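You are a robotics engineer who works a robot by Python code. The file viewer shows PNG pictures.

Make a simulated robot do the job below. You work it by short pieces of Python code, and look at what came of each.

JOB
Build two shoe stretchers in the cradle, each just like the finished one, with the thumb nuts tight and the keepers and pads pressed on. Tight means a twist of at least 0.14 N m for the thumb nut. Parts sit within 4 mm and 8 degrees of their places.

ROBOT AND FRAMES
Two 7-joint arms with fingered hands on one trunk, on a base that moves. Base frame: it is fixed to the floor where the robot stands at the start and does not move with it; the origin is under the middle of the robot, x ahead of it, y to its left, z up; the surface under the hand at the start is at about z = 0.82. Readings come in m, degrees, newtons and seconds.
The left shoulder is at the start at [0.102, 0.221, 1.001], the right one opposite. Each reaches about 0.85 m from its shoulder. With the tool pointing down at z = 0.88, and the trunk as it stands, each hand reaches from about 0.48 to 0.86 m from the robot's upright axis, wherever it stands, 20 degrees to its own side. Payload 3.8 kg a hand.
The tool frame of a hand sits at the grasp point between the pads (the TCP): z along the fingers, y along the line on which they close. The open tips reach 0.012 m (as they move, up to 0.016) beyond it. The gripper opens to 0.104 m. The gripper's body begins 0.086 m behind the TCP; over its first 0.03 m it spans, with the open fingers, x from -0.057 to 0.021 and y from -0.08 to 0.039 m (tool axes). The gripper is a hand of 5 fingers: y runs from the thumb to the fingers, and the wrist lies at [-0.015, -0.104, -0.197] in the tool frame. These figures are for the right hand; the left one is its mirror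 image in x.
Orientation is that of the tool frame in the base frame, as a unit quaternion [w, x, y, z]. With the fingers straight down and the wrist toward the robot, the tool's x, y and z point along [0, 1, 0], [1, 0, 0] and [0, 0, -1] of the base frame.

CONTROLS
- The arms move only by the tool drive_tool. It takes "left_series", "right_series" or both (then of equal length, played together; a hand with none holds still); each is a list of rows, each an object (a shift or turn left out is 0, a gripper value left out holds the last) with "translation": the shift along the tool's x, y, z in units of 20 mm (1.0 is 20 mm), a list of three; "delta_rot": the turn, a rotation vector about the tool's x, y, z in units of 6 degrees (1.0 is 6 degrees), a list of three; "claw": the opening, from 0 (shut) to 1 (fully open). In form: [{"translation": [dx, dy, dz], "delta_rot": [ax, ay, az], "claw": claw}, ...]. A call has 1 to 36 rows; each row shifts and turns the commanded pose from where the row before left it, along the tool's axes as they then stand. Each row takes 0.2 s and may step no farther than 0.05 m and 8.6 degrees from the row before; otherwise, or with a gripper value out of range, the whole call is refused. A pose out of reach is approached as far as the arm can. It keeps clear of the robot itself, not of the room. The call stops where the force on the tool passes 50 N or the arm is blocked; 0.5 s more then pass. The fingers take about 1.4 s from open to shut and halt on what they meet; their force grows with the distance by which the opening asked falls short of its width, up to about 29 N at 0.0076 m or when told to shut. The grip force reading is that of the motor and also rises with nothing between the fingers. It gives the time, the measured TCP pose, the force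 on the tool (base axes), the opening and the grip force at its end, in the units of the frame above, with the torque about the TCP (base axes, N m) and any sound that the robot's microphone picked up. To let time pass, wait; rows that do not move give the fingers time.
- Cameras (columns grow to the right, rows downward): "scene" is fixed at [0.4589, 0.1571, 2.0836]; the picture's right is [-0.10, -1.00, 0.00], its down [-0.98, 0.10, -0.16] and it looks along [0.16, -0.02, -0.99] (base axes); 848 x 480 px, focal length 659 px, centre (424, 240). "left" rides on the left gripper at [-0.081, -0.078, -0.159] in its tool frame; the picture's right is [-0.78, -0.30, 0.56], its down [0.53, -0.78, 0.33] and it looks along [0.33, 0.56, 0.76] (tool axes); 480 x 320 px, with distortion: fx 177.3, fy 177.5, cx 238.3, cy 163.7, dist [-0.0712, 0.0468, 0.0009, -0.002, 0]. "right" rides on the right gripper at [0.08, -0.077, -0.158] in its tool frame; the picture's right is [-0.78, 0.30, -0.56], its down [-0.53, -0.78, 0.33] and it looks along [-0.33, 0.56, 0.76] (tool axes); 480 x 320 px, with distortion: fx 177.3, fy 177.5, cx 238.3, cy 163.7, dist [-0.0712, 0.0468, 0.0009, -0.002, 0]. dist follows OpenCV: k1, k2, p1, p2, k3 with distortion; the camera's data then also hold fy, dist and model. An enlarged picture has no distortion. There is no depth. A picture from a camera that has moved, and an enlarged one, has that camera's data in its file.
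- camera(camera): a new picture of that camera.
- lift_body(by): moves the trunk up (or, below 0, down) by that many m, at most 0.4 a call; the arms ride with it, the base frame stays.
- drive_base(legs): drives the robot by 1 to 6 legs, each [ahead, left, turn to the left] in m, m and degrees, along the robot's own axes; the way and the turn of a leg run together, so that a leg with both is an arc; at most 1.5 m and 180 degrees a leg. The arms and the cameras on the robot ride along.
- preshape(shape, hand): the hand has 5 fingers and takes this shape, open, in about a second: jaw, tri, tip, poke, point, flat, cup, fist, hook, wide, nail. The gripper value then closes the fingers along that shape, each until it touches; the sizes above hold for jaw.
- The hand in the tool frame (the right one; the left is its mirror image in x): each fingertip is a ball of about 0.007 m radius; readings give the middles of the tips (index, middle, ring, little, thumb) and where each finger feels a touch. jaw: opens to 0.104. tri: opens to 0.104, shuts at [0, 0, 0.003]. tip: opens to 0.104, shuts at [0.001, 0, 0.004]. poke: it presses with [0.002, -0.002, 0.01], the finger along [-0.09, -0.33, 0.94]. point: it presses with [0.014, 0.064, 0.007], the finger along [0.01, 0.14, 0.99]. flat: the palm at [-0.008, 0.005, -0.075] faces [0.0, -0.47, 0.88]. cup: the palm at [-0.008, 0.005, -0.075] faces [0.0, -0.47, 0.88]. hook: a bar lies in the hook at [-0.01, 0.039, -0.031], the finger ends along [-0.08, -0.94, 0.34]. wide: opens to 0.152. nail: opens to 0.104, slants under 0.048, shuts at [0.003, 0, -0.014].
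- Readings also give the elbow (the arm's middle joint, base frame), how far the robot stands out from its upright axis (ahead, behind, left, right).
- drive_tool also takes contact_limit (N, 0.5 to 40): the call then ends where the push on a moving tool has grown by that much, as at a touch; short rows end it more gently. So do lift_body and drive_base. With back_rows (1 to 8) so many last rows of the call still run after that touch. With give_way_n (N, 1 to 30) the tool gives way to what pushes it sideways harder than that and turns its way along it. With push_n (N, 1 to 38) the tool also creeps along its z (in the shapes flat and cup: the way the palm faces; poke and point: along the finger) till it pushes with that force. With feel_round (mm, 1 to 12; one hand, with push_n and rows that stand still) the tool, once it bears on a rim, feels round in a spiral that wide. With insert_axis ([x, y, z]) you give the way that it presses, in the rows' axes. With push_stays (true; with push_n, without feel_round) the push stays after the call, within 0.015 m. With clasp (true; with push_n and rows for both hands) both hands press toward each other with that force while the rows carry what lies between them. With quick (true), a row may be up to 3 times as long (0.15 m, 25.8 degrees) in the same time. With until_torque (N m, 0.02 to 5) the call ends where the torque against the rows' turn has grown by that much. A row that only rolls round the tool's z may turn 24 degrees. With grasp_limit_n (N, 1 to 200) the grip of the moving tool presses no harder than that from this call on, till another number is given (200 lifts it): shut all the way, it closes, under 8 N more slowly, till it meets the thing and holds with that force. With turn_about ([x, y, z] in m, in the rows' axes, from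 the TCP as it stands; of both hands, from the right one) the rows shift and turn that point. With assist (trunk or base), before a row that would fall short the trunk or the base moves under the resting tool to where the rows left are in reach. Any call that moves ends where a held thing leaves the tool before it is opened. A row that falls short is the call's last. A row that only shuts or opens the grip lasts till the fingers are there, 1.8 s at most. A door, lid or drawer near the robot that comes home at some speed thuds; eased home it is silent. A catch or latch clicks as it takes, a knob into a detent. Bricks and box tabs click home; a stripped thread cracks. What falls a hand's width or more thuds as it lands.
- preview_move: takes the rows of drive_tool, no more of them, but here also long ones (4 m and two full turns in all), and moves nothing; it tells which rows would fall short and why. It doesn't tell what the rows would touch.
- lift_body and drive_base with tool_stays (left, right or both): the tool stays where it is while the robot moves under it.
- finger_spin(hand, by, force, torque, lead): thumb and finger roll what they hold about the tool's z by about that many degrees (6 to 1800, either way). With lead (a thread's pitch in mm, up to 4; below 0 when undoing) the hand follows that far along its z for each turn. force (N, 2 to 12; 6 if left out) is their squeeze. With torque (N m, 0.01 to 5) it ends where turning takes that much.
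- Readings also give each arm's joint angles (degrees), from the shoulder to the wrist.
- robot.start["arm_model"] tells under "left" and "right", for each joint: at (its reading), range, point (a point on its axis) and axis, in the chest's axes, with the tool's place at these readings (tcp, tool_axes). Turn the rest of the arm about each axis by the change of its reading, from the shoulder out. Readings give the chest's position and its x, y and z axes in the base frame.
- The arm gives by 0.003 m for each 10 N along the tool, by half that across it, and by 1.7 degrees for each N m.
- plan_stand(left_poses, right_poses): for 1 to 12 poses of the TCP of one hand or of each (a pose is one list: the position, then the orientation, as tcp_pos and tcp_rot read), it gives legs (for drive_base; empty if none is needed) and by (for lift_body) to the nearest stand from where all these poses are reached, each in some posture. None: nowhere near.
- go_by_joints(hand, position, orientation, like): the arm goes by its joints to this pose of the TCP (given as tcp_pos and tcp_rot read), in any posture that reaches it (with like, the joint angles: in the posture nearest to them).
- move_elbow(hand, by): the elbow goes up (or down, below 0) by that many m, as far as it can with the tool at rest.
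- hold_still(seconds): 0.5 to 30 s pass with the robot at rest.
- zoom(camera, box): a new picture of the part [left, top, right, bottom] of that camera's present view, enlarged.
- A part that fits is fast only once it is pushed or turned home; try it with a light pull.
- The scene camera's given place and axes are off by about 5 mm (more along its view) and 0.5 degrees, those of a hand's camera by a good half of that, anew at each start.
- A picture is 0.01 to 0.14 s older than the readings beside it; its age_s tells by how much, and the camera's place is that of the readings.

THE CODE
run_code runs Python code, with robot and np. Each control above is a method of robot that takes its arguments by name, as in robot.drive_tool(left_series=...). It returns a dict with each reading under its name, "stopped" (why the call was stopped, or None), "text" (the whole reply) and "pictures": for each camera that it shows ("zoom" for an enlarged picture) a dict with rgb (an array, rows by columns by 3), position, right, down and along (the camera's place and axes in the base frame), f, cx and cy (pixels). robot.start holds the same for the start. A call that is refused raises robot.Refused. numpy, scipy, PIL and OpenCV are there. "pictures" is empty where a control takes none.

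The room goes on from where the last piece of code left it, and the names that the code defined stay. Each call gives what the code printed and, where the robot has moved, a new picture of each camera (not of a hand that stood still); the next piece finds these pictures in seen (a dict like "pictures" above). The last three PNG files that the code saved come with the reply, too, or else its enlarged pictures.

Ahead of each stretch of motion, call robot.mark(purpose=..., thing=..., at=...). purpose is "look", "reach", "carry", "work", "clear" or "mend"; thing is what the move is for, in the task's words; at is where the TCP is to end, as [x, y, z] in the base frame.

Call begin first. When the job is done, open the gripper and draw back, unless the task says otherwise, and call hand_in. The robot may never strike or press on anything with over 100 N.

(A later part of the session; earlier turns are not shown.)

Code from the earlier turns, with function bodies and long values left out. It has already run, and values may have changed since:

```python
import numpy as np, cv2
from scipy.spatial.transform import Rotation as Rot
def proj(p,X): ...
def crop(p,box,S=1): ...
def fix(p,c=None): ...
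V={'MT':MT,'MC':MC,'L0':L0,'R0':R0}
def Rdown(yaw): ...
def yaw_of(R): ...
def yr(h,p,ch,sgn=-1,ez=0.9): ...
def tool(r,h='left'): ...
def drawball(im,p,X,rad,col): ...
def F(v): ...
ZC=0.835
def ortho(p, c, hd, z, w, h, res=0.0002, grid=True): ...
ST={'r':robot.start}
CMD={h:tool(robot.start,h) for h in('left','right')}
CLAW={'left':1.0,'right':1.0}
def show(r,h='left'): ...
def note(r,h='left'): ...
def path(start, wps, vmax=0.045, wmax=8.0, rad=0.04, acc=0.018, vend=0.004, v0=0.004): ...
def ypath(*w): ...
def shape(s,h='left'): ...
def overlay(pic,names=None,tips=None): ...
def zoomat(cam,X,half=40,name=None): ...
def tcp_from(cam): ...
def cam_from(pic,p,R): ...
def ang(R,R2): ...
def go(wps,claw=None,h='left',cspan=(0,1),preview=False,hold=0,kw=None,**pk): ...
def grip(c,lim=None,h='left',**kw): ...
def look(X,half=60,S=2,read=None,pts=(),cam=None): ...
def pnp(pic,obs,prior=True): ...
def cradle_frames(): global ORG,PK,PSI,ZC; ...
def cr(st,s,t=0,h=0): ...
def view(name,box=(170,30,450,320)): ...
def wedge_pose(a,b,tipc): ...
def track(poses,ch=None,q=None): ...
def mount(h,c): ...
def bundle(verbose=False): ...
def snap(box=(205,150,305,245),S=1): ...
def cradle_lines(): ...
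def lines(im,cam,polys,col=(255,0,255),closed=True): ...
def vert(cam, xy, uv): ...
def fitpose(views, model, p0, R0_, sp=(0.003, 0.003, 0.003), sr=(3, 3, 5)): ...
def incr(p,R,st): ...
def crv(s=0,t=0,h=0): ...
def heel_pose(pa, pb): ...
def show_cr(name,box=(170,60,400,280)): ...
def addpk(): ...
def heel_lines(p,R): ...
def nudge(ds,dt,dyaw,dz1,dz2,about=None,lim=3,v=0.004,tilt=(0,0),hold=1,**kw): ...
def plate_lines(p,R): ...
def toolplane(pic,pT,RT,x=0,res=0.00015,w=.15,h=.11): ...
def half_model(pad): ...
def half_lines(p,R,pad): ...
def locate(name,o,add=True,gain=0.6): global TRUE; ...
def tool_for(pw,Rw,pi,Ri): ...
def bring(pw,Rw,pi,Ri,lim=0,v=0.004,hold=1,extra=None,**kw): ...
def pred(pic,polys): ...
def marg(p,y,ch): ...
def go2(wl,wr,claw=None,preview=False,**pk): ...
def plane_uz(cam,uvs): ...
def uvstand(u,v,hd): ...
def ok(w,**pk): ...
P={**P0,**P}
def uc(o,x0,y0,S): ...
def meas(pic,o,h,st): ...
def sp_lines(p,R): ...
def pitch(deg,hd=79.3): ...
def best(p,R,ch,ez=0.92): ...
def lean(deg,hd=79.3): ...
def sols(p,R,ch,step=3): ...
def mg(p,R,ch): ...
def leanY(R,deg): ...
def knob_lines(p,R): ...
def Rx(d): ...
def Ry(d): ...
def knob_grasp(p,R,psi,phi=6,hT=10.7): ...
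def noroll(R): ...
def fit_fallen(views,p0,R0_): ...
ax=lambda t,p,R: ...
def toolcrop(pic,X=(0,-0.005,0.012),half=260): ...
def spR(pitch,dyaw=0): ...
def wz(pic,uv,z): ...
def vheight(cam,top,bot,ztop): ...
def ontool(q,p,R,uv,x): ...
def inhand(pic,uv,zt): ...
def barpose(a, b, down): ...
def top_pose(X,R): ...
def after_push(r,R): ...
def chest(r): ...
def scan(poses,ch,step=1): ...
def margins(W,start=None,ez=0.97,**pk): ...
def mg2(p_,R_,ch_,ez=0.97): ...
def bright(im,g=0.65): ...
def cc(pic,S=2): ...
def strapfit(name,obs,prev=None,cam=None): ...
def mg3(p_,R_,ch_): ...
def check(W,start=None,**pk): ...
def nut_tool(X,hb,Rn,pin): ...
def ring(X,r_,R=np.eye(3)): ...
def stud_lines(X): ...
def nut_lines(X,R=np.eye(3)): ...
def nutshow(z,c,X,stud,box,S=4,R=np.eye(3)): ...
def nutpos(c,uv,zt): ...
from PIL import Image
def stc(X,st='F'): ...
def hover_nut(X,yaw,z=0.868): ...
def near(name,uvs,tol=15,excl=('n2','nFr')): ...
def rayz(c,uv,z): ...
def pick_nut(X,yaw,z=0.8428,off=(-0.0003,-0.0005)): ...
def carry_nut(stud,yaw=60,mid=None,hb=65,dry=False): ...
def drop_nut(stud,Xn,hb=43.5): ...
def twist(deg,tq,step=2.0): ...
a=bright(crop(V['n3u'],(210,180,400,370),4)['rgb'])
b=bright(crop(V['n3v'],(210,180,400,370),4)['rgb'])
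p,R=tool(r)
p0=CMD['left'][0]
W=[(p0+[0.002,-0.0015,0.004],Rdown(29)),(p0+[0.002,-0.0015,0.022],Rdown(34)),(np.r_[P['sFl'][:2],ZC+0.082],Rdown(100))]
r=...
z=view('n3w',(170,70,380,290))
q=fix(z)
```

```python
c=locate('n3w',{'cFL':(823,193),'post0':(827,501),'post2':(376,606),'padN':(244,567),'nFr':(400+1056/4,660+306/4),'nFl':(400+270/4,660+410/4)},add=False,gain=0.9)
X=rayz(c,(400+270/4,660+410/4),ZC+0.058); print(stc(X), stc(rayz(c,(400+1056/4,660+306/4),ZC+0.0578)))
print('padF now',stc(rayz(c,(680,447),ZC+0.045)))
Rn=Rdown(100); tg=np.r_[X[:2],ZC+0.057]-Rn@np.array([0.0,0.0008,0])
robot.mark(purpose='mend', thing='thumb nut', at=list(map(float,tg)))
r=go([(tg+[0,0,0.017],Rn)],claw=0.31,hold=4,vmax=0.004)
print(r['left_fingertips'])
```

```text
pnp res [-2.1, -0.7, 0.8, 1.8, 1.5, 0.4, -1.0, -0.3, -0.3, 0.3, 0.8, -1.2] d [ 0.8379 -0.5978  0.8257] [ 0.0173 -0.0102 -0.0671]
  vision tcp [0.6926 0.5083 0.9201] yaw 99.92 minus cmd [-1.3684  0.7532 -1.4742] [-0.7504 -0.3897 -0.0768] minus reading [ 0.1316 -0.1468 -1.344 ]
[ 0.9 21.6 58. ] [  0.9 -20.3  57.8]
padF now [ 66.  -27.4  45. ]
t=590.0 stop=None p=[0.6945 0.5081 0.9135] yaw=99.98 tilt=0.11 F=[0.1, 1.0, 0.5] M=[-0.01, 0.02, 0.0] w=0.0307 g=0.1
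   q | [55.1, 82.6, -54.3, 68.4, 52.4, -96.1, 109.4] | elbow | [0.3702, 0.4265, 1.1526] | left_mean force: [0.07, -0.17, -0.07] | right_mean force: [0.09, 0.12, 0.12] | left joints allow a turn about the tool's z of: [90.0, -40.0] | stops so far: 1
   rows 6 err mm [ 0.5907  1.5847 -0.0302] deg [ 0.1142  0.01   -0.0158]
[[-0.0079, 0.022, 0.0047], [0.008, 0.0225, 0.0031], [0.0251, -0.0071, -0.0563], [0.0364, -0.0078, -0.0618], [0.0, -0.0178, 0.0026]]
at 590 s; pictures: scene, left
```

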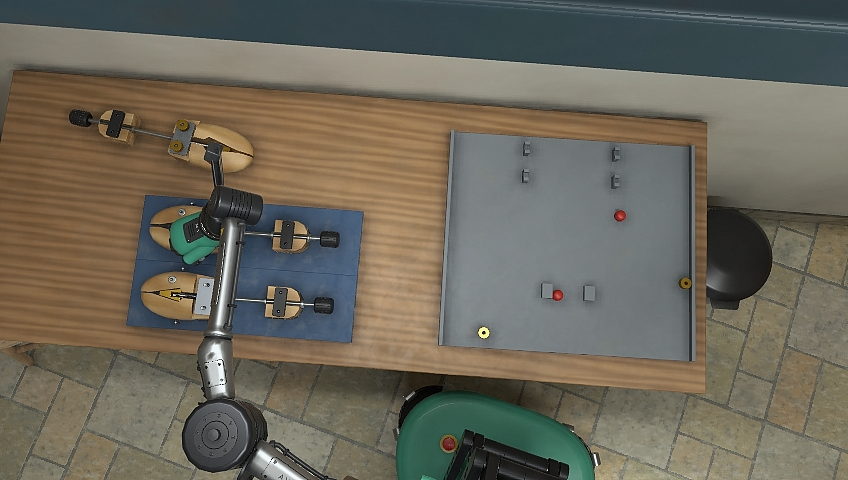

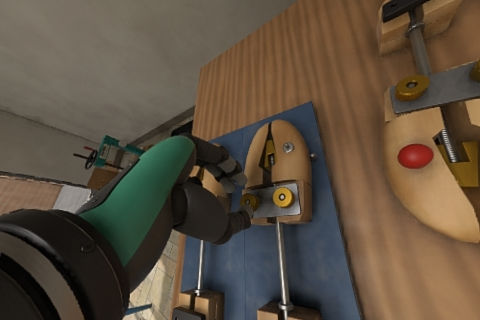

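```python
tg2=tg+Rn@np.array([0.0006,-0.0011,0])
r=go([(tg2,Rn)],claw=0.35,cspan=(0,0.3),vmax=0.005,kw=dict(contact_limit=3))
print(r['left_fingertips'])
if not r['stopped']:
    r=robot.drive_tool(left_series=[{'claw':0.0},{},{}],grasp_limit_n=26); CLAW['left']=0; note(r); print(r['left_fingertips'])
z=view('n3x',(190,150,300,260))
Image.fromarray(bright(crop(z,(160,120,460,420),4)['rgb'])).save('a.png')
```

```text
t=591.2 stop=None p=[0.6938 0.5052 0.8962] yaw=99.98 tilt=0.16 F=[-0.2, -0.7, 0.6] M=[0.0, -0.01, 0.02] w=0.0345 g=0.1
   q | [53.5, 82.0, -54.9, 68.0, 52.9, -94.3, 110.8] | elbow | [0.373, 0.4251, 1.1449] | left joints allow a turn about the tool's z of: [80.0, -40.0] | stops so far: 1
   rows 4 err mm [ 0.2906 -0.1278 -0.3302] deg [ 0.1042  0.1242 -0.0158]
[[-0.0086, 0.0254, 0.0036], [0.0083, 0.0249, 0.0038], [0.0256, -0.0067, -0.0548], [0.0364, -0.0078, -0.0618], [-0.0002, -0.0265, 0.0034]]
t=593.3 stop=None p=[0.6935 0.5053 0.8965] yaw=99.98 tilt=0.16 F=[-1.0, 0.4, -0.1] M=[0.02, 0.01, 0.02] w=0.0121 g=17.8
   q | [53.4, 82.0, -54.9, 68.1, 52.9, -94.3, 110.8] | elbow | [0.373, 0.4251, 1.1449] | left_mean force: [-0.17, 0.27, 0.21] | left_touch: [[-0.0062, 0.0097, 0.0044], [0.0044, 0.009, 0.0037], -, -, [0.0008, -0.0092, 0.0033]] | right_mean force: [-0.07, 0.13, 0.12] | left joints allow a turn about the tool's z of: [80.0, -40.0] | stops so far: 1
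[[-0.0084, 0.0124, 0.004], [0.0076, 0.0126, 0.0044], [0.0252, -0.0068, -0.0625], [0.0359, -0.0073, -0.0686], [0.0009, -0.0141, 0.0024]]
at 593 s; pictures: scene, left, a.png
```

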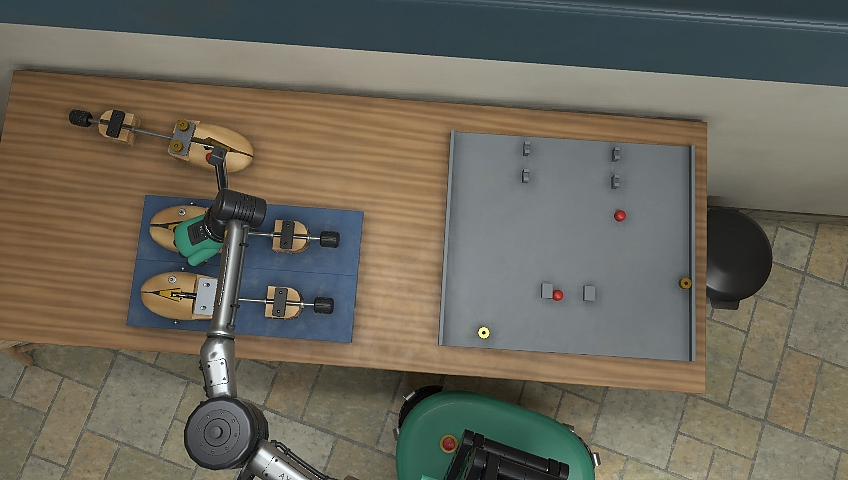

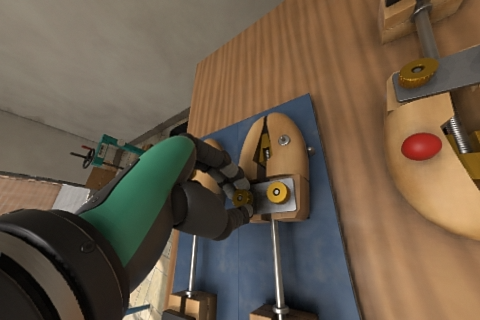

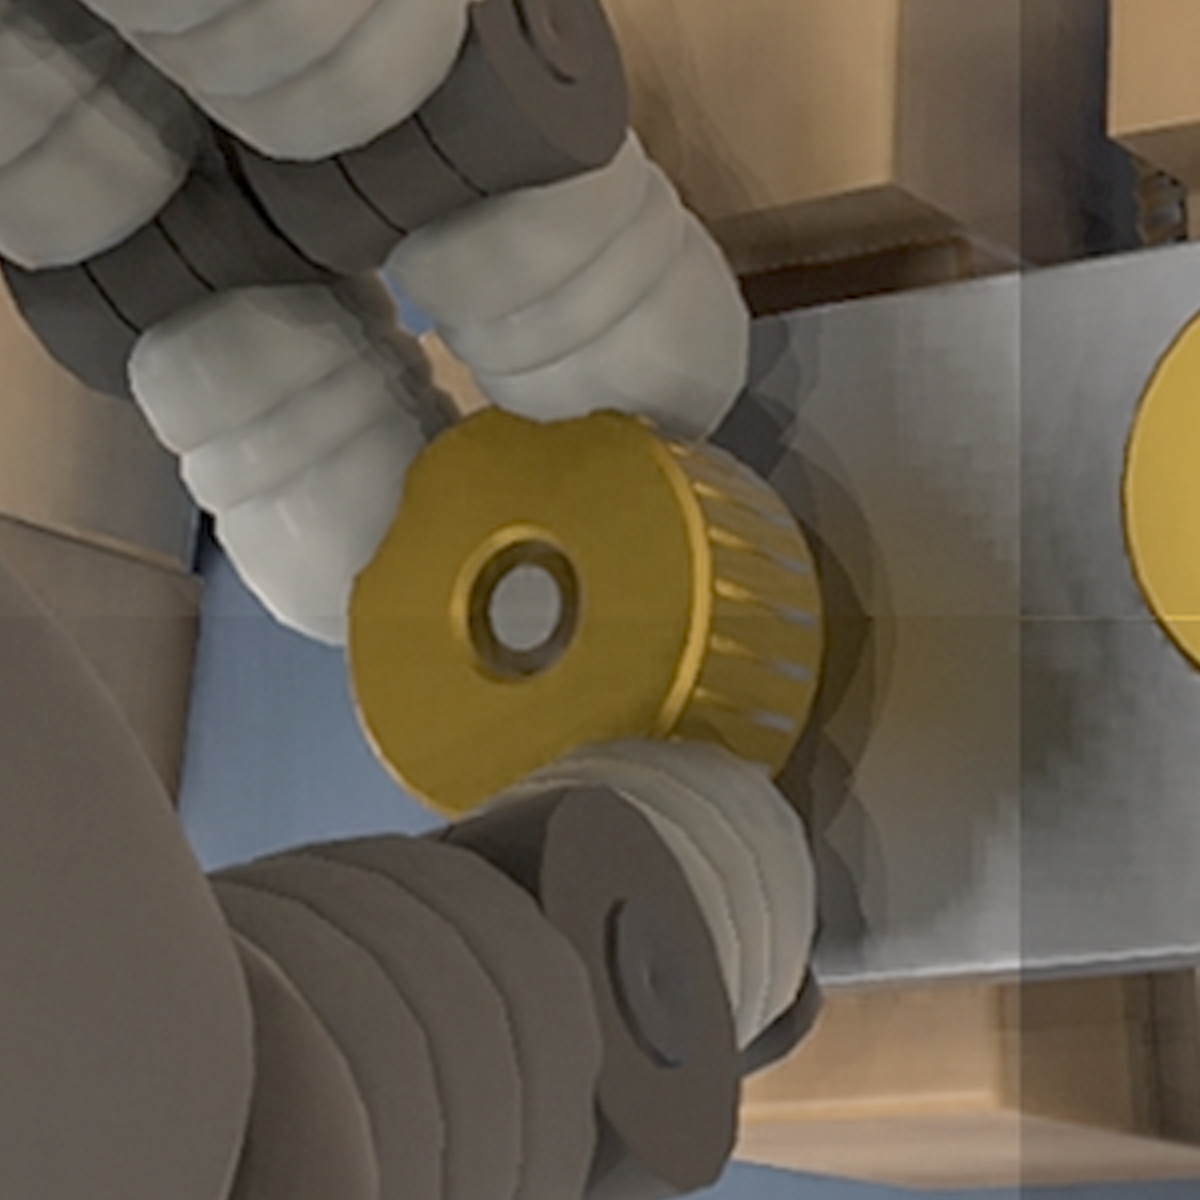

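```python
robot.mark(purpose='work', thing='thumb nut', at=list(map(float,tg2)))
r=robot.drive_tool(left_series=[{'delta_rot':[0,0,2/6]}]*30, until_torque=0.21, grasp_limit_n=200); note(r); print(r['left_fingertips'])
z=view('n3y',(190,150,300,260))
a=bright(crop(V['n3x'],(200,180,400,380),4)['rgb']); b=bright(crop(V['n3y'],(200,180,400,380),4)['rgb'])
Image.fromarray(np.hstack([a,b])).save('a.png')
```

```text
t=601.7 stop=stopped in row 26 (left hand): the held thing left the tool; the commanded pose is now the measured one p=[0.6951 0.5118 0.8989] yaw=51.10 tilt=0.81 F=[3.1, 4.1, 1.2] M=[0.02, 0.0, 0.03] w=0.0027 g=28.5
   q | [45.1, 102.3, -62.7, 86.7, 60.9, -55.0, 81.2] | elbow | [0.3118, 0.461, 1.215] | left_touch: [[-0.0031, -0.0017, 0.0007], -, -, -, -] | left joints allow a turn about the tool's z of: [30.0, -90.0] | stops so far: 1 | stopped in row 26 (left hand): the held thing left the tool; the commanded pose is now the measured one
[[-0.0054, 0.0022, 0.001], [0.0084, 0.0065, 0.004], [0.0256, -0.0045, -0.0658], [0.0371, -0.0057, -0.071], [0.0097, 0.0054, -0.0036]]
at 602 s; pictures: scene, left, a.png
```

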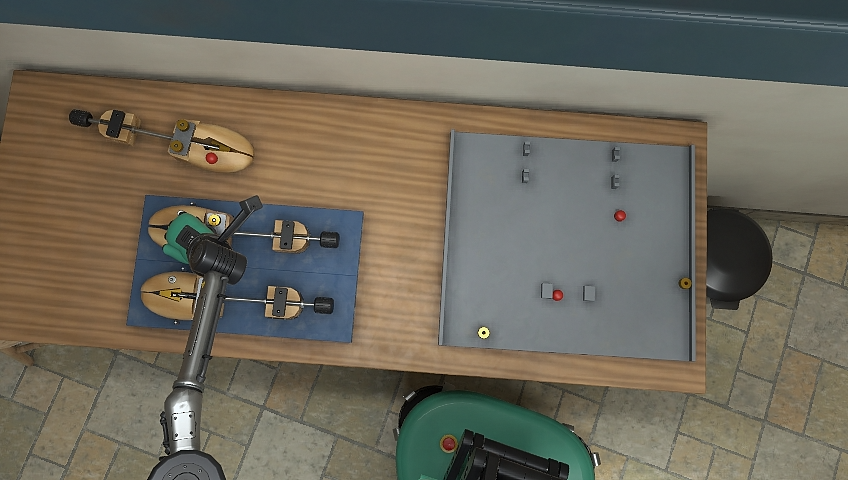

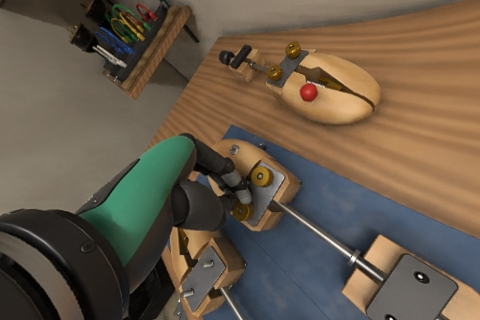

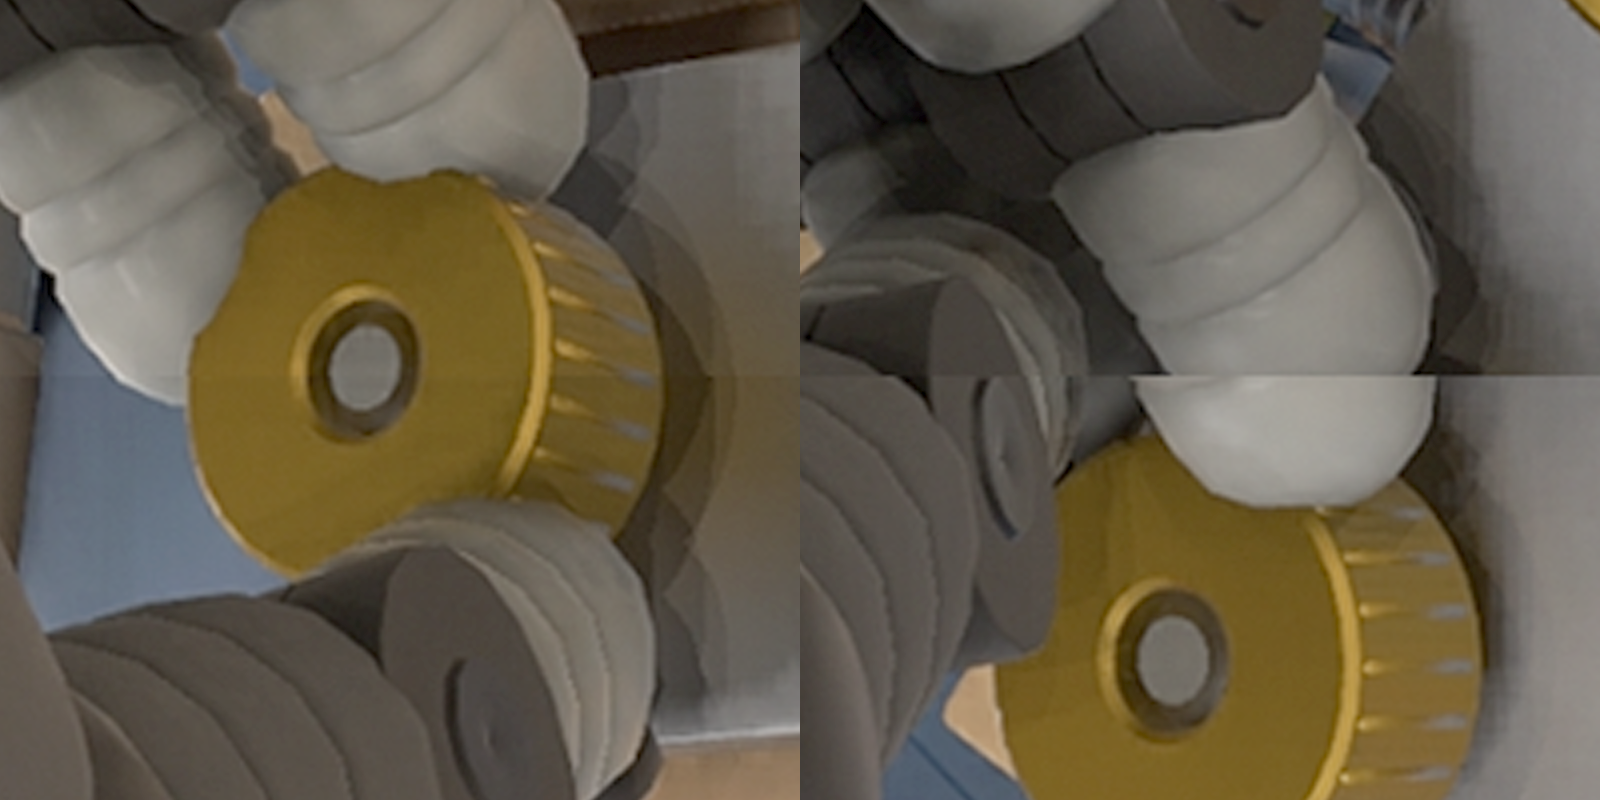

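```python
z=view('n3z',(170,70,380,290)); q=fix(z); p_,R_=tcp_from(q); print(p_,yaw_of(R_),ang(R_,Rdown(yaw_of(R_))))
Image.fromarray(overlay(dict(z,rgb=bright(z['rgb'])),['cFL','post0','post1','sNr','sNl','nFr','nFl','mn2','padF','padN'],tips=None)).save('a.png')
print(R_.T@(P['nFl']-p_))
```

```text
[0.6954 0.5109 0.8994] 51.05654958905277 [ 0.6292 -0.3174  0.0009]
[-0.0011 -0.0036  0.0018]
at 602 s; pictures: a.png
```

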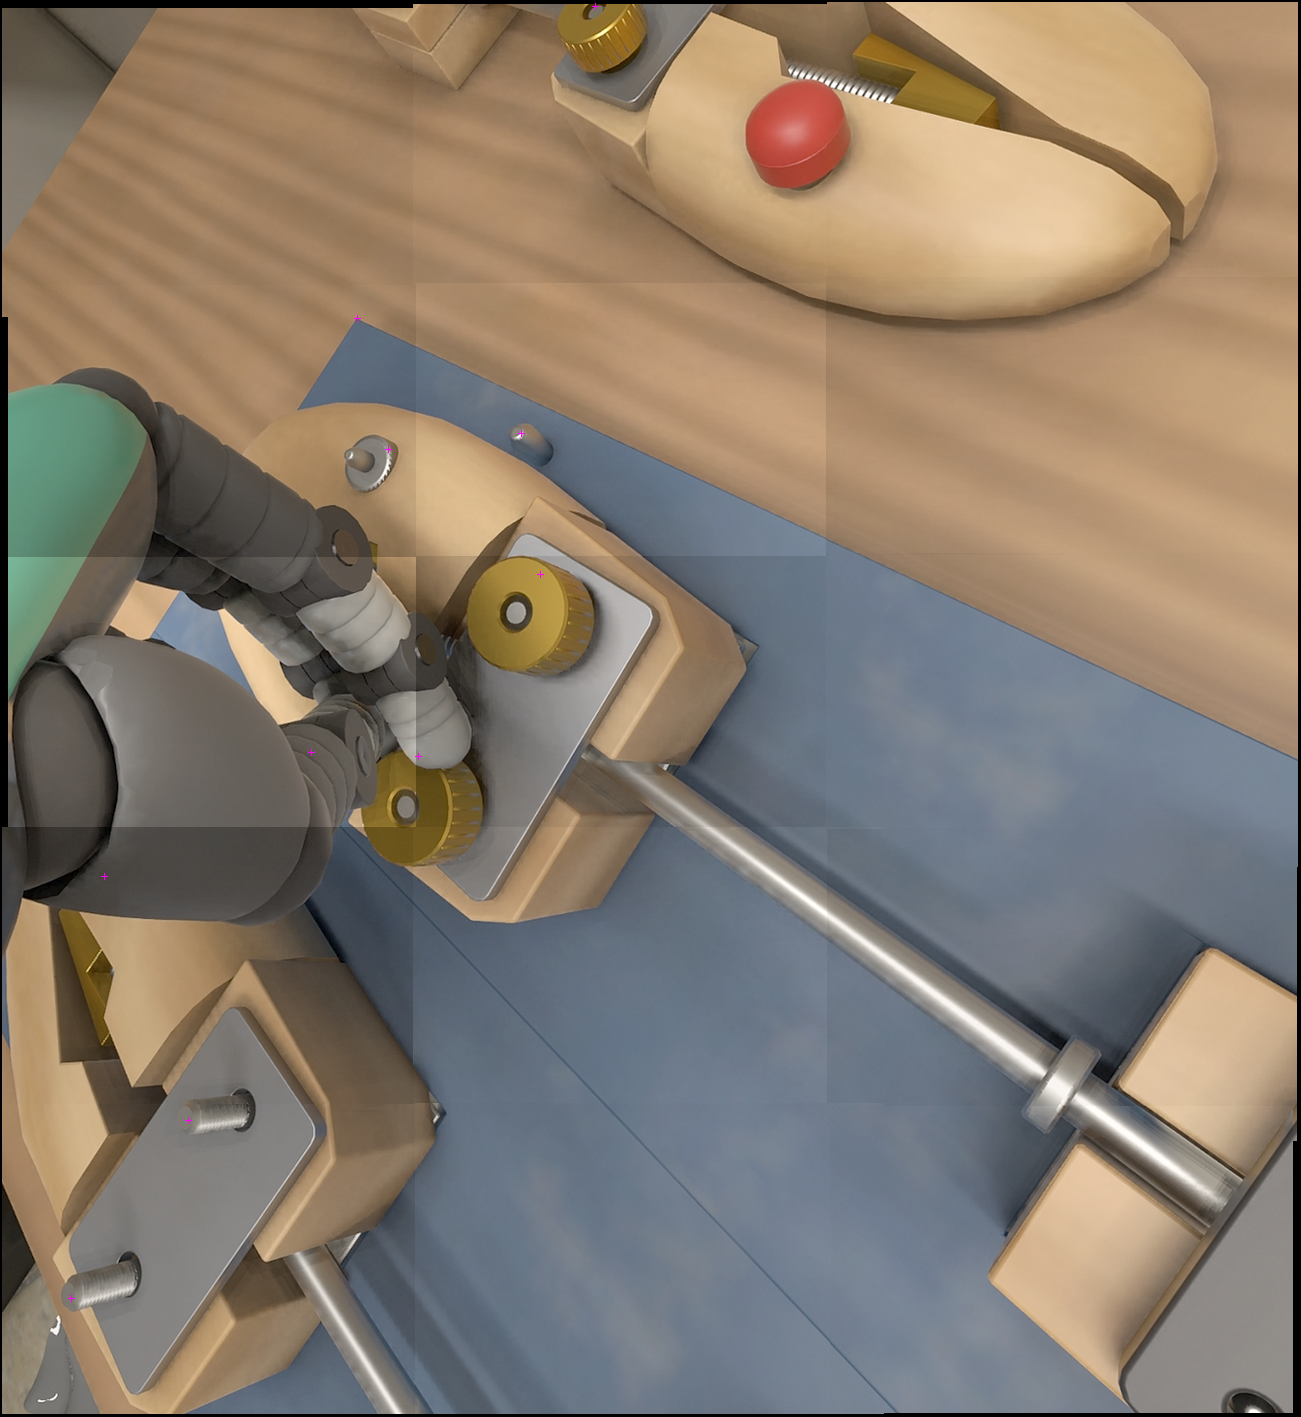

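```python
from scipy.optimize import least_squares
c=pnp(V['n3z'],{'cFL':(357,320),'post0':(519,434),'sNr':(187,1119),'sNl':(72,1298),'mn2':(595,8)})
c0=V['n3w']['fit']
# features of the forepart measured in the previous (undisturbed) view
feat={'nFr':(rayz(c0,(664,736.5),ZC+0.0578),(515,613)),'nFl':(rayz(c0,(467.5,762.5),ZC+0.058),(405,806)),'pad':(rayz(c0,(680,447),ZC+0.045),(349,455)),
      'cfr':(rayz(c0,(779,641),ZC+0.0397),(538,498)),'srr':(rayz(c0,(762,829),ZC+0.0417),(651,609)),'srl':(rayz(c0,(466,850),ZC+0.0417),(483,898)),'sfr':(rayz(c0,(740,663),ZC+0.0417),(523,535))}
o0=cr('F',0,0,0)
def res(x):
    Rm=Rot.from_rotvec(x[:3]).as_matrix()
    return np.concatenate([proj(c,o0+x[3:]+Rm@(X-o0))-uv for X,uv in feat.values()])
s_=least_squares(res,np.zeros(6)); print(np.round(s_.fun,1))
es=(cr('F',1,0,0)-o0)*1000; et=(cr('F',0,1,0)-o0)*1000
print('rot s,t,z deg',np.degrees([s_.x[:3]@es,s_.x[:3]@et,s_.x[2]]),'shift',stc(o0+s_.x[3:]))
Rm=Rot.from_rotvec(s_.x[:3]).as_matrix()
for n,(X,uv) in feat.items(): print(n,stc(X),stc(o0+s_.x[3:]+Rm@(X-o0)))
for n in ['Fp0','Fp1','Fp2','Fp3','hF_fl','hF_fr','pinFr','pinFl']: print(n,stc(P[n]),np.round(proj(c,P[n])))
z=zoomat('scene',cr('F',-50,0,30),130)
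```

```text
pnp res [0.1, -1.0, 1.2, 0.1, 1.0, 0.9, -1.2, -0.6, -1.1, 0.3] d [ 0.2064 -0.0402 -0.549 ] [0.02   0.0072 0.0012]
  vision tcp [0.6955 0.5104 0.8997] yaw 51.04 minus cmd [2.0365 5.1066 3.1415] [  0.7345  -0.0428 -48.9564] minus reading [ 0.4459 -1.3656  0.7717]
[ 0.  -1.8  0.7 -0.8  1.   1.5 -4.1 -2.5  1.   4.3 -0.   0.4  1.3 -1.1]
rot s,t,z deg [-7.3621 -3.7998  0.0441] shift [-0.6  0.6  4.7]
nFr [  0.9 -20.3  57.8] [ -3.6 -12.2  64.5]
nFl [ 0.9 21.6 58. ] [-3.5 29.4 59.4]
pad [ 66.  -27.4  45. ] [ 62.2 -20.5  57.1]
cfr [ 20.7 -39.9  39.7] [ 17.3 -33.8  50.4]
srr [-15.  -31.6  41.7] [-18.5 -25.5  49. ]
srl [-14.5  31.8  41.7] [-17.8  37.4  40.9]
sfr [ 17.  -32.3  41.7] [ 13.5 -26.   51.2]
Fp0 [ 19.7 -34.8   0. ] [622. 566.]
Fp1 [-19.8 -34.6   0. ] [761. 646.]
Fp2 [-19.6  34.6   0. ] [587. 907.]
Fp3 [19.8 34.6 -0. ] [467. 801.]
hF_fl [-108.1   28.8   31.1] [ 995. 1282.]
hF_fr [-107.8  -26.9   31.7] [1220.  949.]
pinFr [-133.9  -16.1   38.9] [1437. 1183.]
pinFl [-133.8   18.    38.8] [1267. 1424.]
at 602 s; pictures: 2279_zoom.png
```

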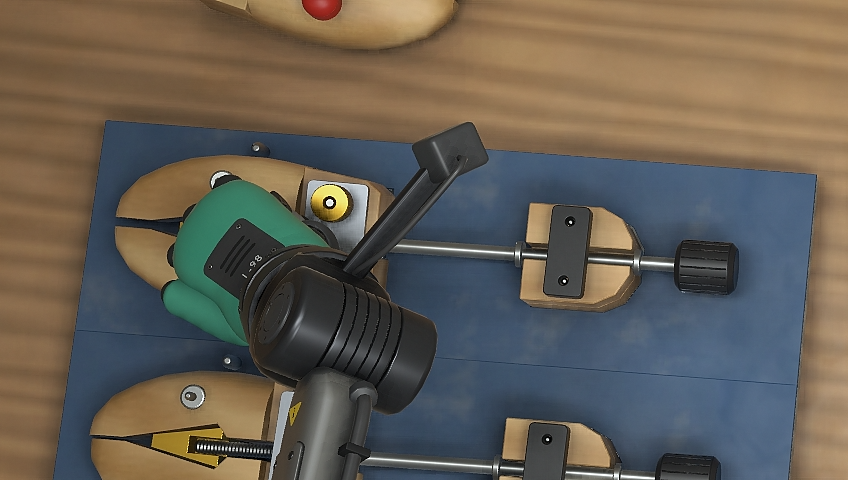

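```python
r=ST['r']; p,R=tool(r); CMD['left']=(p,R)
d=np.array([0.0085,0.0029,-0.0004])*1.3
robot.mark(purpose='mend', thing='shoe stretcher', at=list(map(float,p+d)))
r=go([(p+d,R)],vmax=0.0012,v0=0.0008,vend=0.0008,hold=2)
print(r['text'].split('stops so far')[1], r['left_fingertips'])
z=view('n3aa',(170,70,380,290))
Image.fromarray(overlay(dict(z,rgb=bright(z['rgb'])),['cFL','post0','post1','sNr','sNl','nFr','nFl','mn2','padF','padN','hF_fl','hF_fr','Fp1','Fp2'],tips=None)).save('a.png')
```

```text
t=604.9 stop=None p=[0.708  0.5123 0.8993] yaw=50.85 tilt=0.67 F=[3.5, -1.8, 0.6] M=[-0.02, -0.02, 0.07] w=0.0 g=28.9
   q | [45.4, 99.7, -61.3, 83.3, 61.0, -55.5, 78.8] | elbow | [0.3179, 0.4561, 1.2034] | left_mean force: [3.24, -0.49, 0.35] | left_touch: [[-0.0016, -0.0077, 0.0025], -, -, -, -] | right_mean force: [0.14, -0.1, -0.39] | left joints allow a turn about the tool's z of: [30.0, -80.0] | stops so far: 1
   rows 12 err mm [ 1.85 -3.27  0.92] deg [-0.2914 -0.1383 -0.2561]
: 1 [[-0.0053, -0.0085, -0.0029], [0.0081, 0.007, 0.0034], [0.0256, -0.0045, -0.0658], [0.0371, -0.0057, -0.071], [0.0095, 0.0047, -0.0025]]
at 605 s; pictures: scene, left, a.png
```

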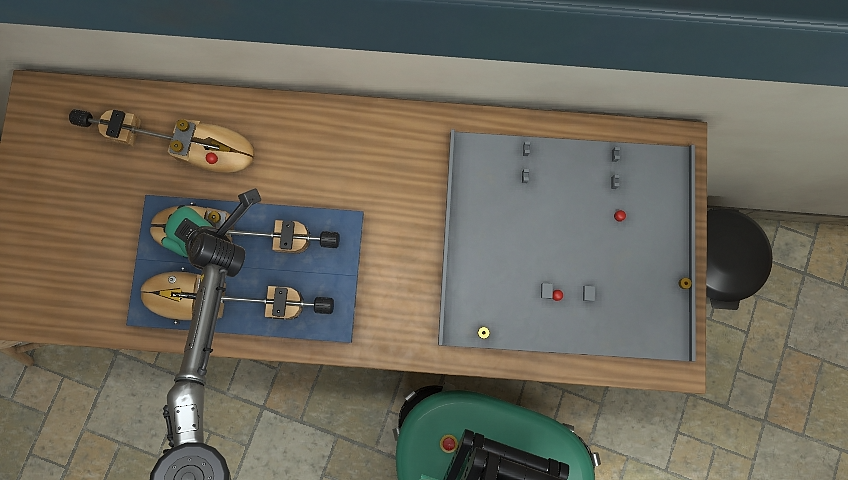

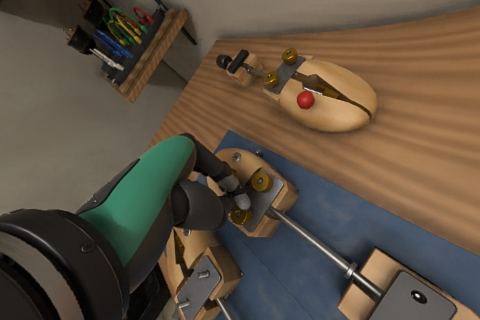

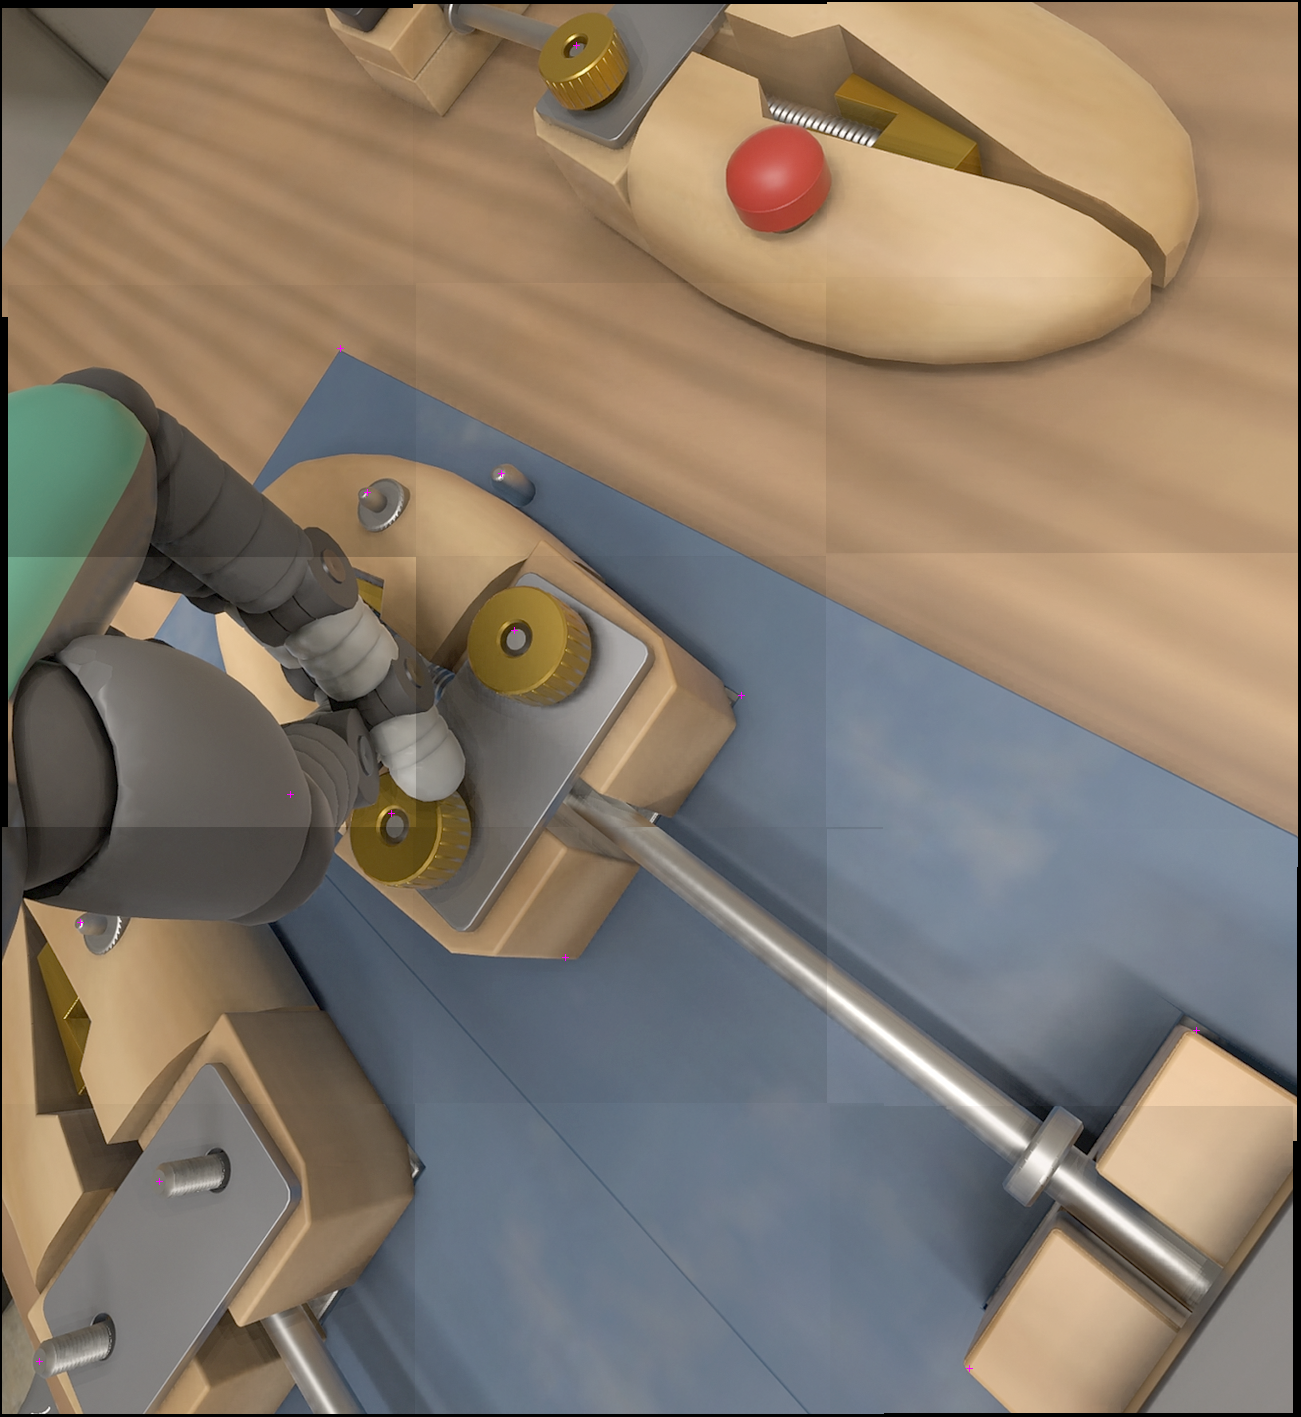

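```python
r=ST['r']; ch=chest(r); p0,R0_=CMD['left']
Rn=Rdown(79)
hov=np.r_[P['nFl'][:2],ZC+0.078]-Rn@np.array([0.0,0.001,0])
W=[(p0+[0.004,0.001,0.002],R0_),(p0+[0.004,0.001,0.02],Rdown(54)),(hov,Rn)]
if check(W,rad=0.004)>10 and ok(W,rad=0.004):
    robot.mark(purpose='mend', thing='thumb nut', at=list(map(float,hov)))
    r=go(W[:2],rad=0.004,vmax=0.008,vend=0.006)
    r=go(W[2:],claw=0.35,hold=1,v0=0.006)
    print(r['left_fingertips'])
    z=view('n3ab',(170,70,380,290))
    Image.fromarray(overlay(dict(z,rgb=bright(z['rgb'])),['cFL','post0','post1','post2','sNr','sNl','nFr','nFl','mn2','padF','padN','hF_fl','hF_fr','Fp1','Fp2'],tips=None)).save('a.png')
```

```text
margins [49, 49, 47, 45, 44, 42] lowest elbow 0.968
6 rows: every row is in reach
t=606.9 stop=None p=[0.7089 0.5138 0.9167] yaw=53.64 tilt=0.26 F=[0.5, -0.5, -0.9] M=[-0.04, 0.01, 0.01] w=0.0 g=28.9
   q | [46.5, 99.5, -59.0, 82.1, 62.4, -59.6, 77.4] | elbow | [0.3179, 0.4561, 1.2034] | left joints allow a turn about the tool's z of: [100.0, -70.0] | stops so far: 1
   rows 3 err mm [-1.25 -2.77 -1.68] deg [-0.2534 -0.0382 -0.3625]
t=608.6 stop=None p=[0.6935 0.5036 0.9157] yaw=78.98 tilt=0.16 F=[0.8, 0.1, 0.3] M=[-0.03, 0.0, -0.01] w=0.037 g=0.1
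   q | [47.5, 93.1, -54.3, 80.7, 57.2, -81.0, 99.1] | elbow | [0.3399, 0.4475, 1.1805] | left joints allow a turn about the tool's z of: [140.0, -60.0] | stops so far: 1
   rows 7 err mm [-0.3092 -2.9184 -1.8302] deg [-0.1251 -0.1031 -0.022 ]
[[-0.0096, 0.0249, 0.0041], [0.0087, 0.0247, 0.0038], [0.0259, -0.0072, -0.0565], [0.0355, -0.0081, -0.0618], [0.0007, -0.0267, 0.0033]]
at 609 s; pictures: scene, left, a.png
```

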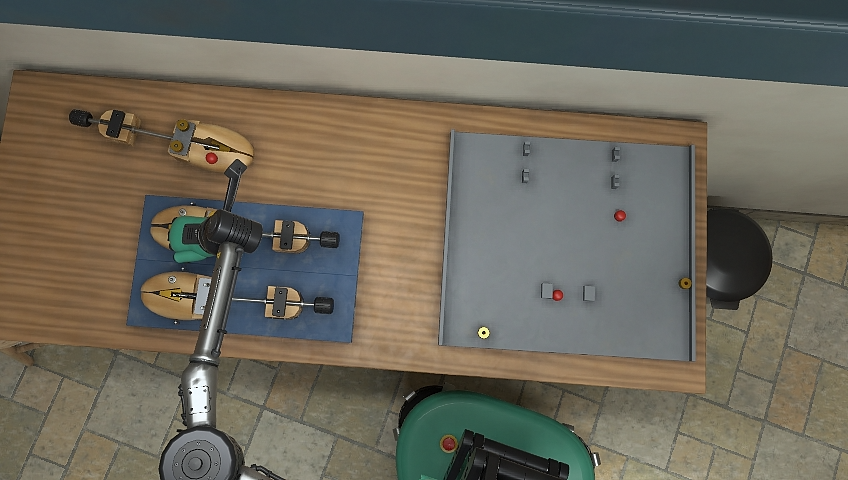

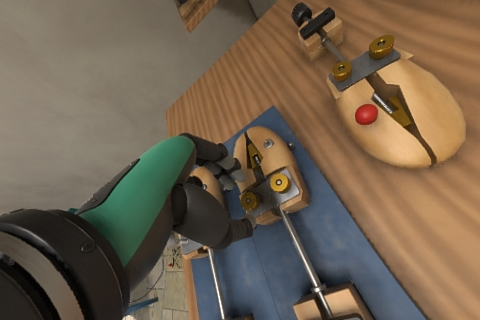

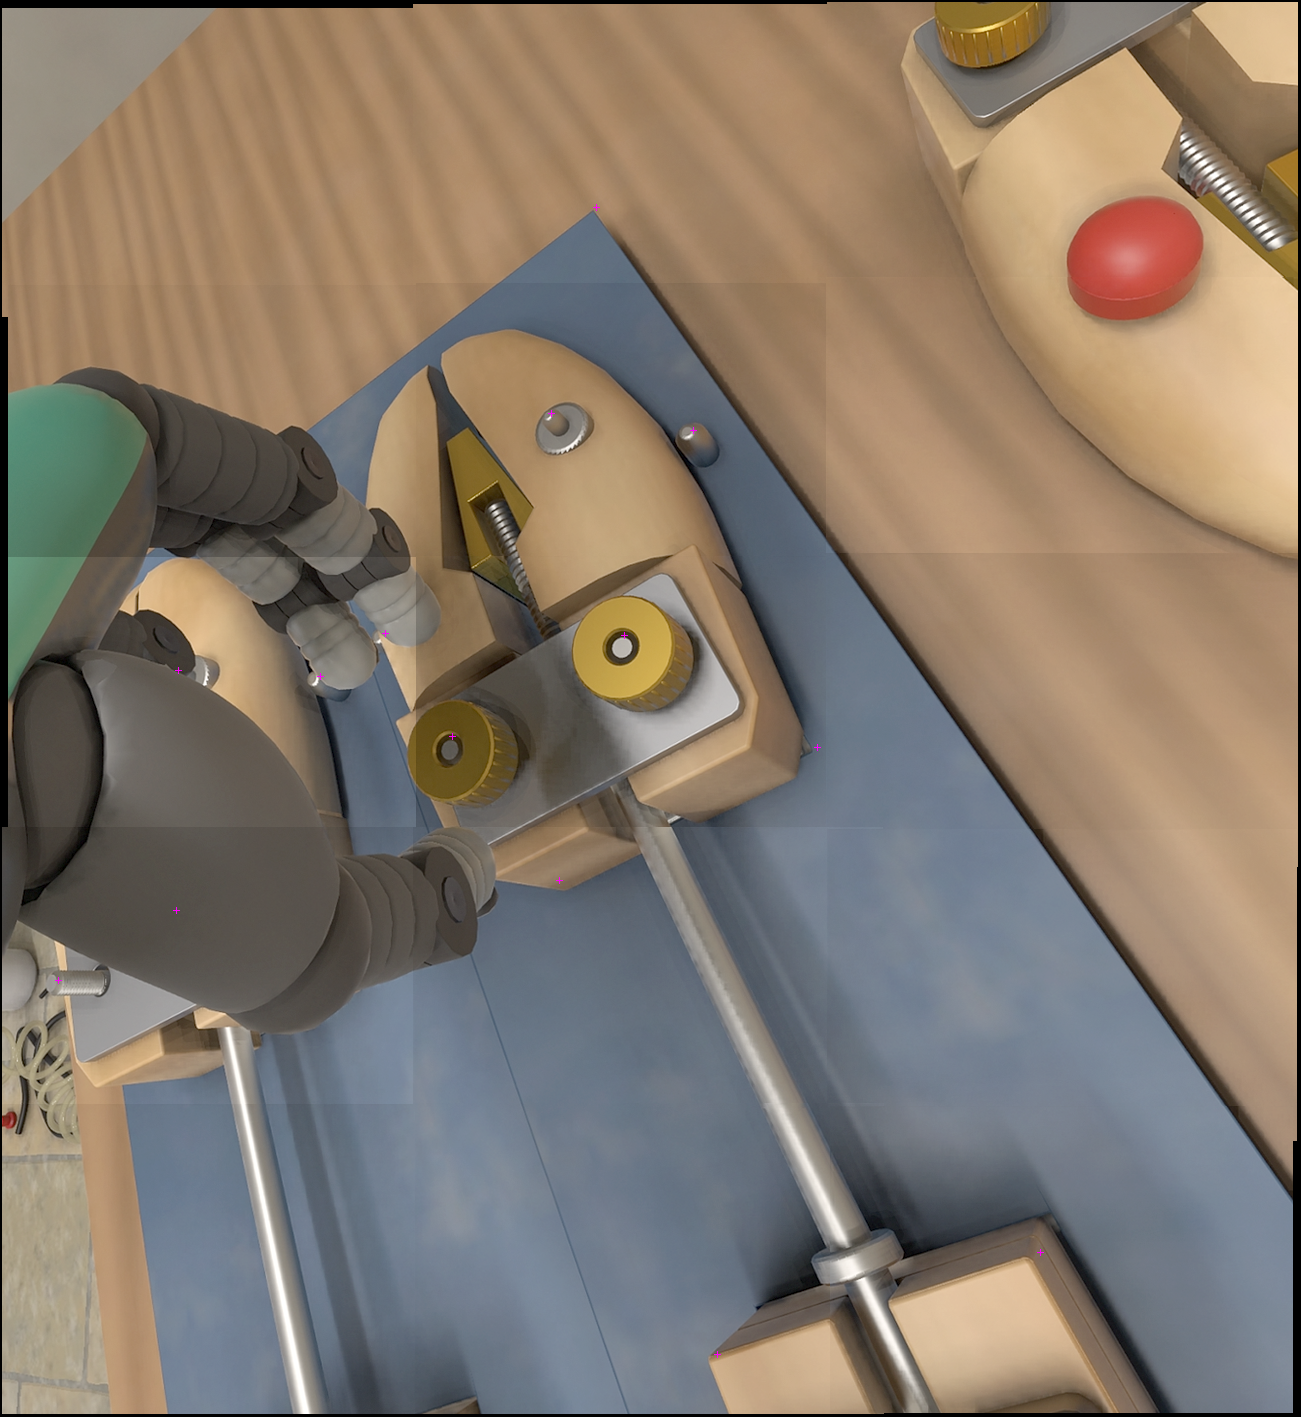

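```python
c=locate('n3ab',{'cFL':(594,210),'post0':(688,434),'post2':(315,680),'sNl':(53,983)},add=False,gain=0)
feat2={'nFr':(feat['nFr'][0],(621,647)),'nFl':(feat['nFl'][0],(448,748)),'pad':(feat['pad'][0],(550,415)),'cfr':(feat['cfr'][0],(695,546)),'srr':(feat['srr'][0],(737,708)),'sfr':(feat['sfr'][0],(668,575))}
def res(x):
    Rm=Rot.from_rotvec(x[:3]).as_matrix()
    return np.concatenate([proj(c,o0+x[3:]+Rm@(X-o0))-uv for X,uv in feat2.values()])
s_=least_squares(res,np.zeros(6)); print(np.round(s_.fun,1))
print('rot s,t,z deg',np.degrees([s_.x[:3]@es,s_.x[:3]@et,s_.x[2]]),'shift',stc(o0+s_.x[3:]))
for n,(X,uv) in feat2.items(): print(n,stc(X),stc(rayz(c,uv,X[2])))
ims=[]
for nm,uv in [('n3s',(190+386/4,150+533/4)),('n3t',(190+386/4,150+539/4)),('n3u',(210+240/4,180+394/4)),('n3x',(200+357/4,180+365/4)),('n3y',(200+365/4,180+660/4)),('n3ab',(448,748)),('sp2',(445.4,749.4)),('sp3',(230+274/5,200+374/5)),('sp4',(230+274/5,200+370/5))]:
    u,v=int(round(uv[0])),int(round(uv[1]))
    ims.append(bright(crop(V[nm],(u-25,v-25,u+25,v+25),8)['rgb']))
Image.fromarray(np.vstack([np.hstack(ims[i:i+3]) for i in (0,3,6)])).save('a.png')
```

```text
pnp res [-1.3, 0.4, 0.5, -0.1, 1.2, -0.9, -0.4, 0.4] d [ 1.2463 -0.8077 -0.1243] [-0.0041  0.007  -0.0653]
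  vision tcp [0.6934 0.5036 0.9163] yaw 78.90 minus cmd [-0.4166 -2.966  -1.2063] [-0.1756  0.0323 -0.0996] minus reading [-0.1074 -0.0477  0.6239]
[ 0.6  0.5 -0.2 -0.3  1.3  0.6 -1.4 -1.3  1.   0.9 -1.4 -0.4]
rot s,t,z deg [ 0.2578 -0.2629 -0.7426] shift [-1.3  0.3  0.1]
nFr [  0.9 -20.3  57.8] [ -0.8 -20.2  57.8]
nFl [ 0.9 21.6 58. ] [-0.5 21.7 58. ]
pad [ 66.  -27.4  45. ] [ 64.7 -27.9  45. ]
cfr [ 20.7 -39.9  39.7] [ 18.2 -40.2  39.7]
srr [-15.  -31.6  41.7] [-16.8 -31.3  41.7]
sfr [ 17.  -32.3  41.7] [ 14.8 -32.6  41.7]
at 609 s; pictures: a.png
```

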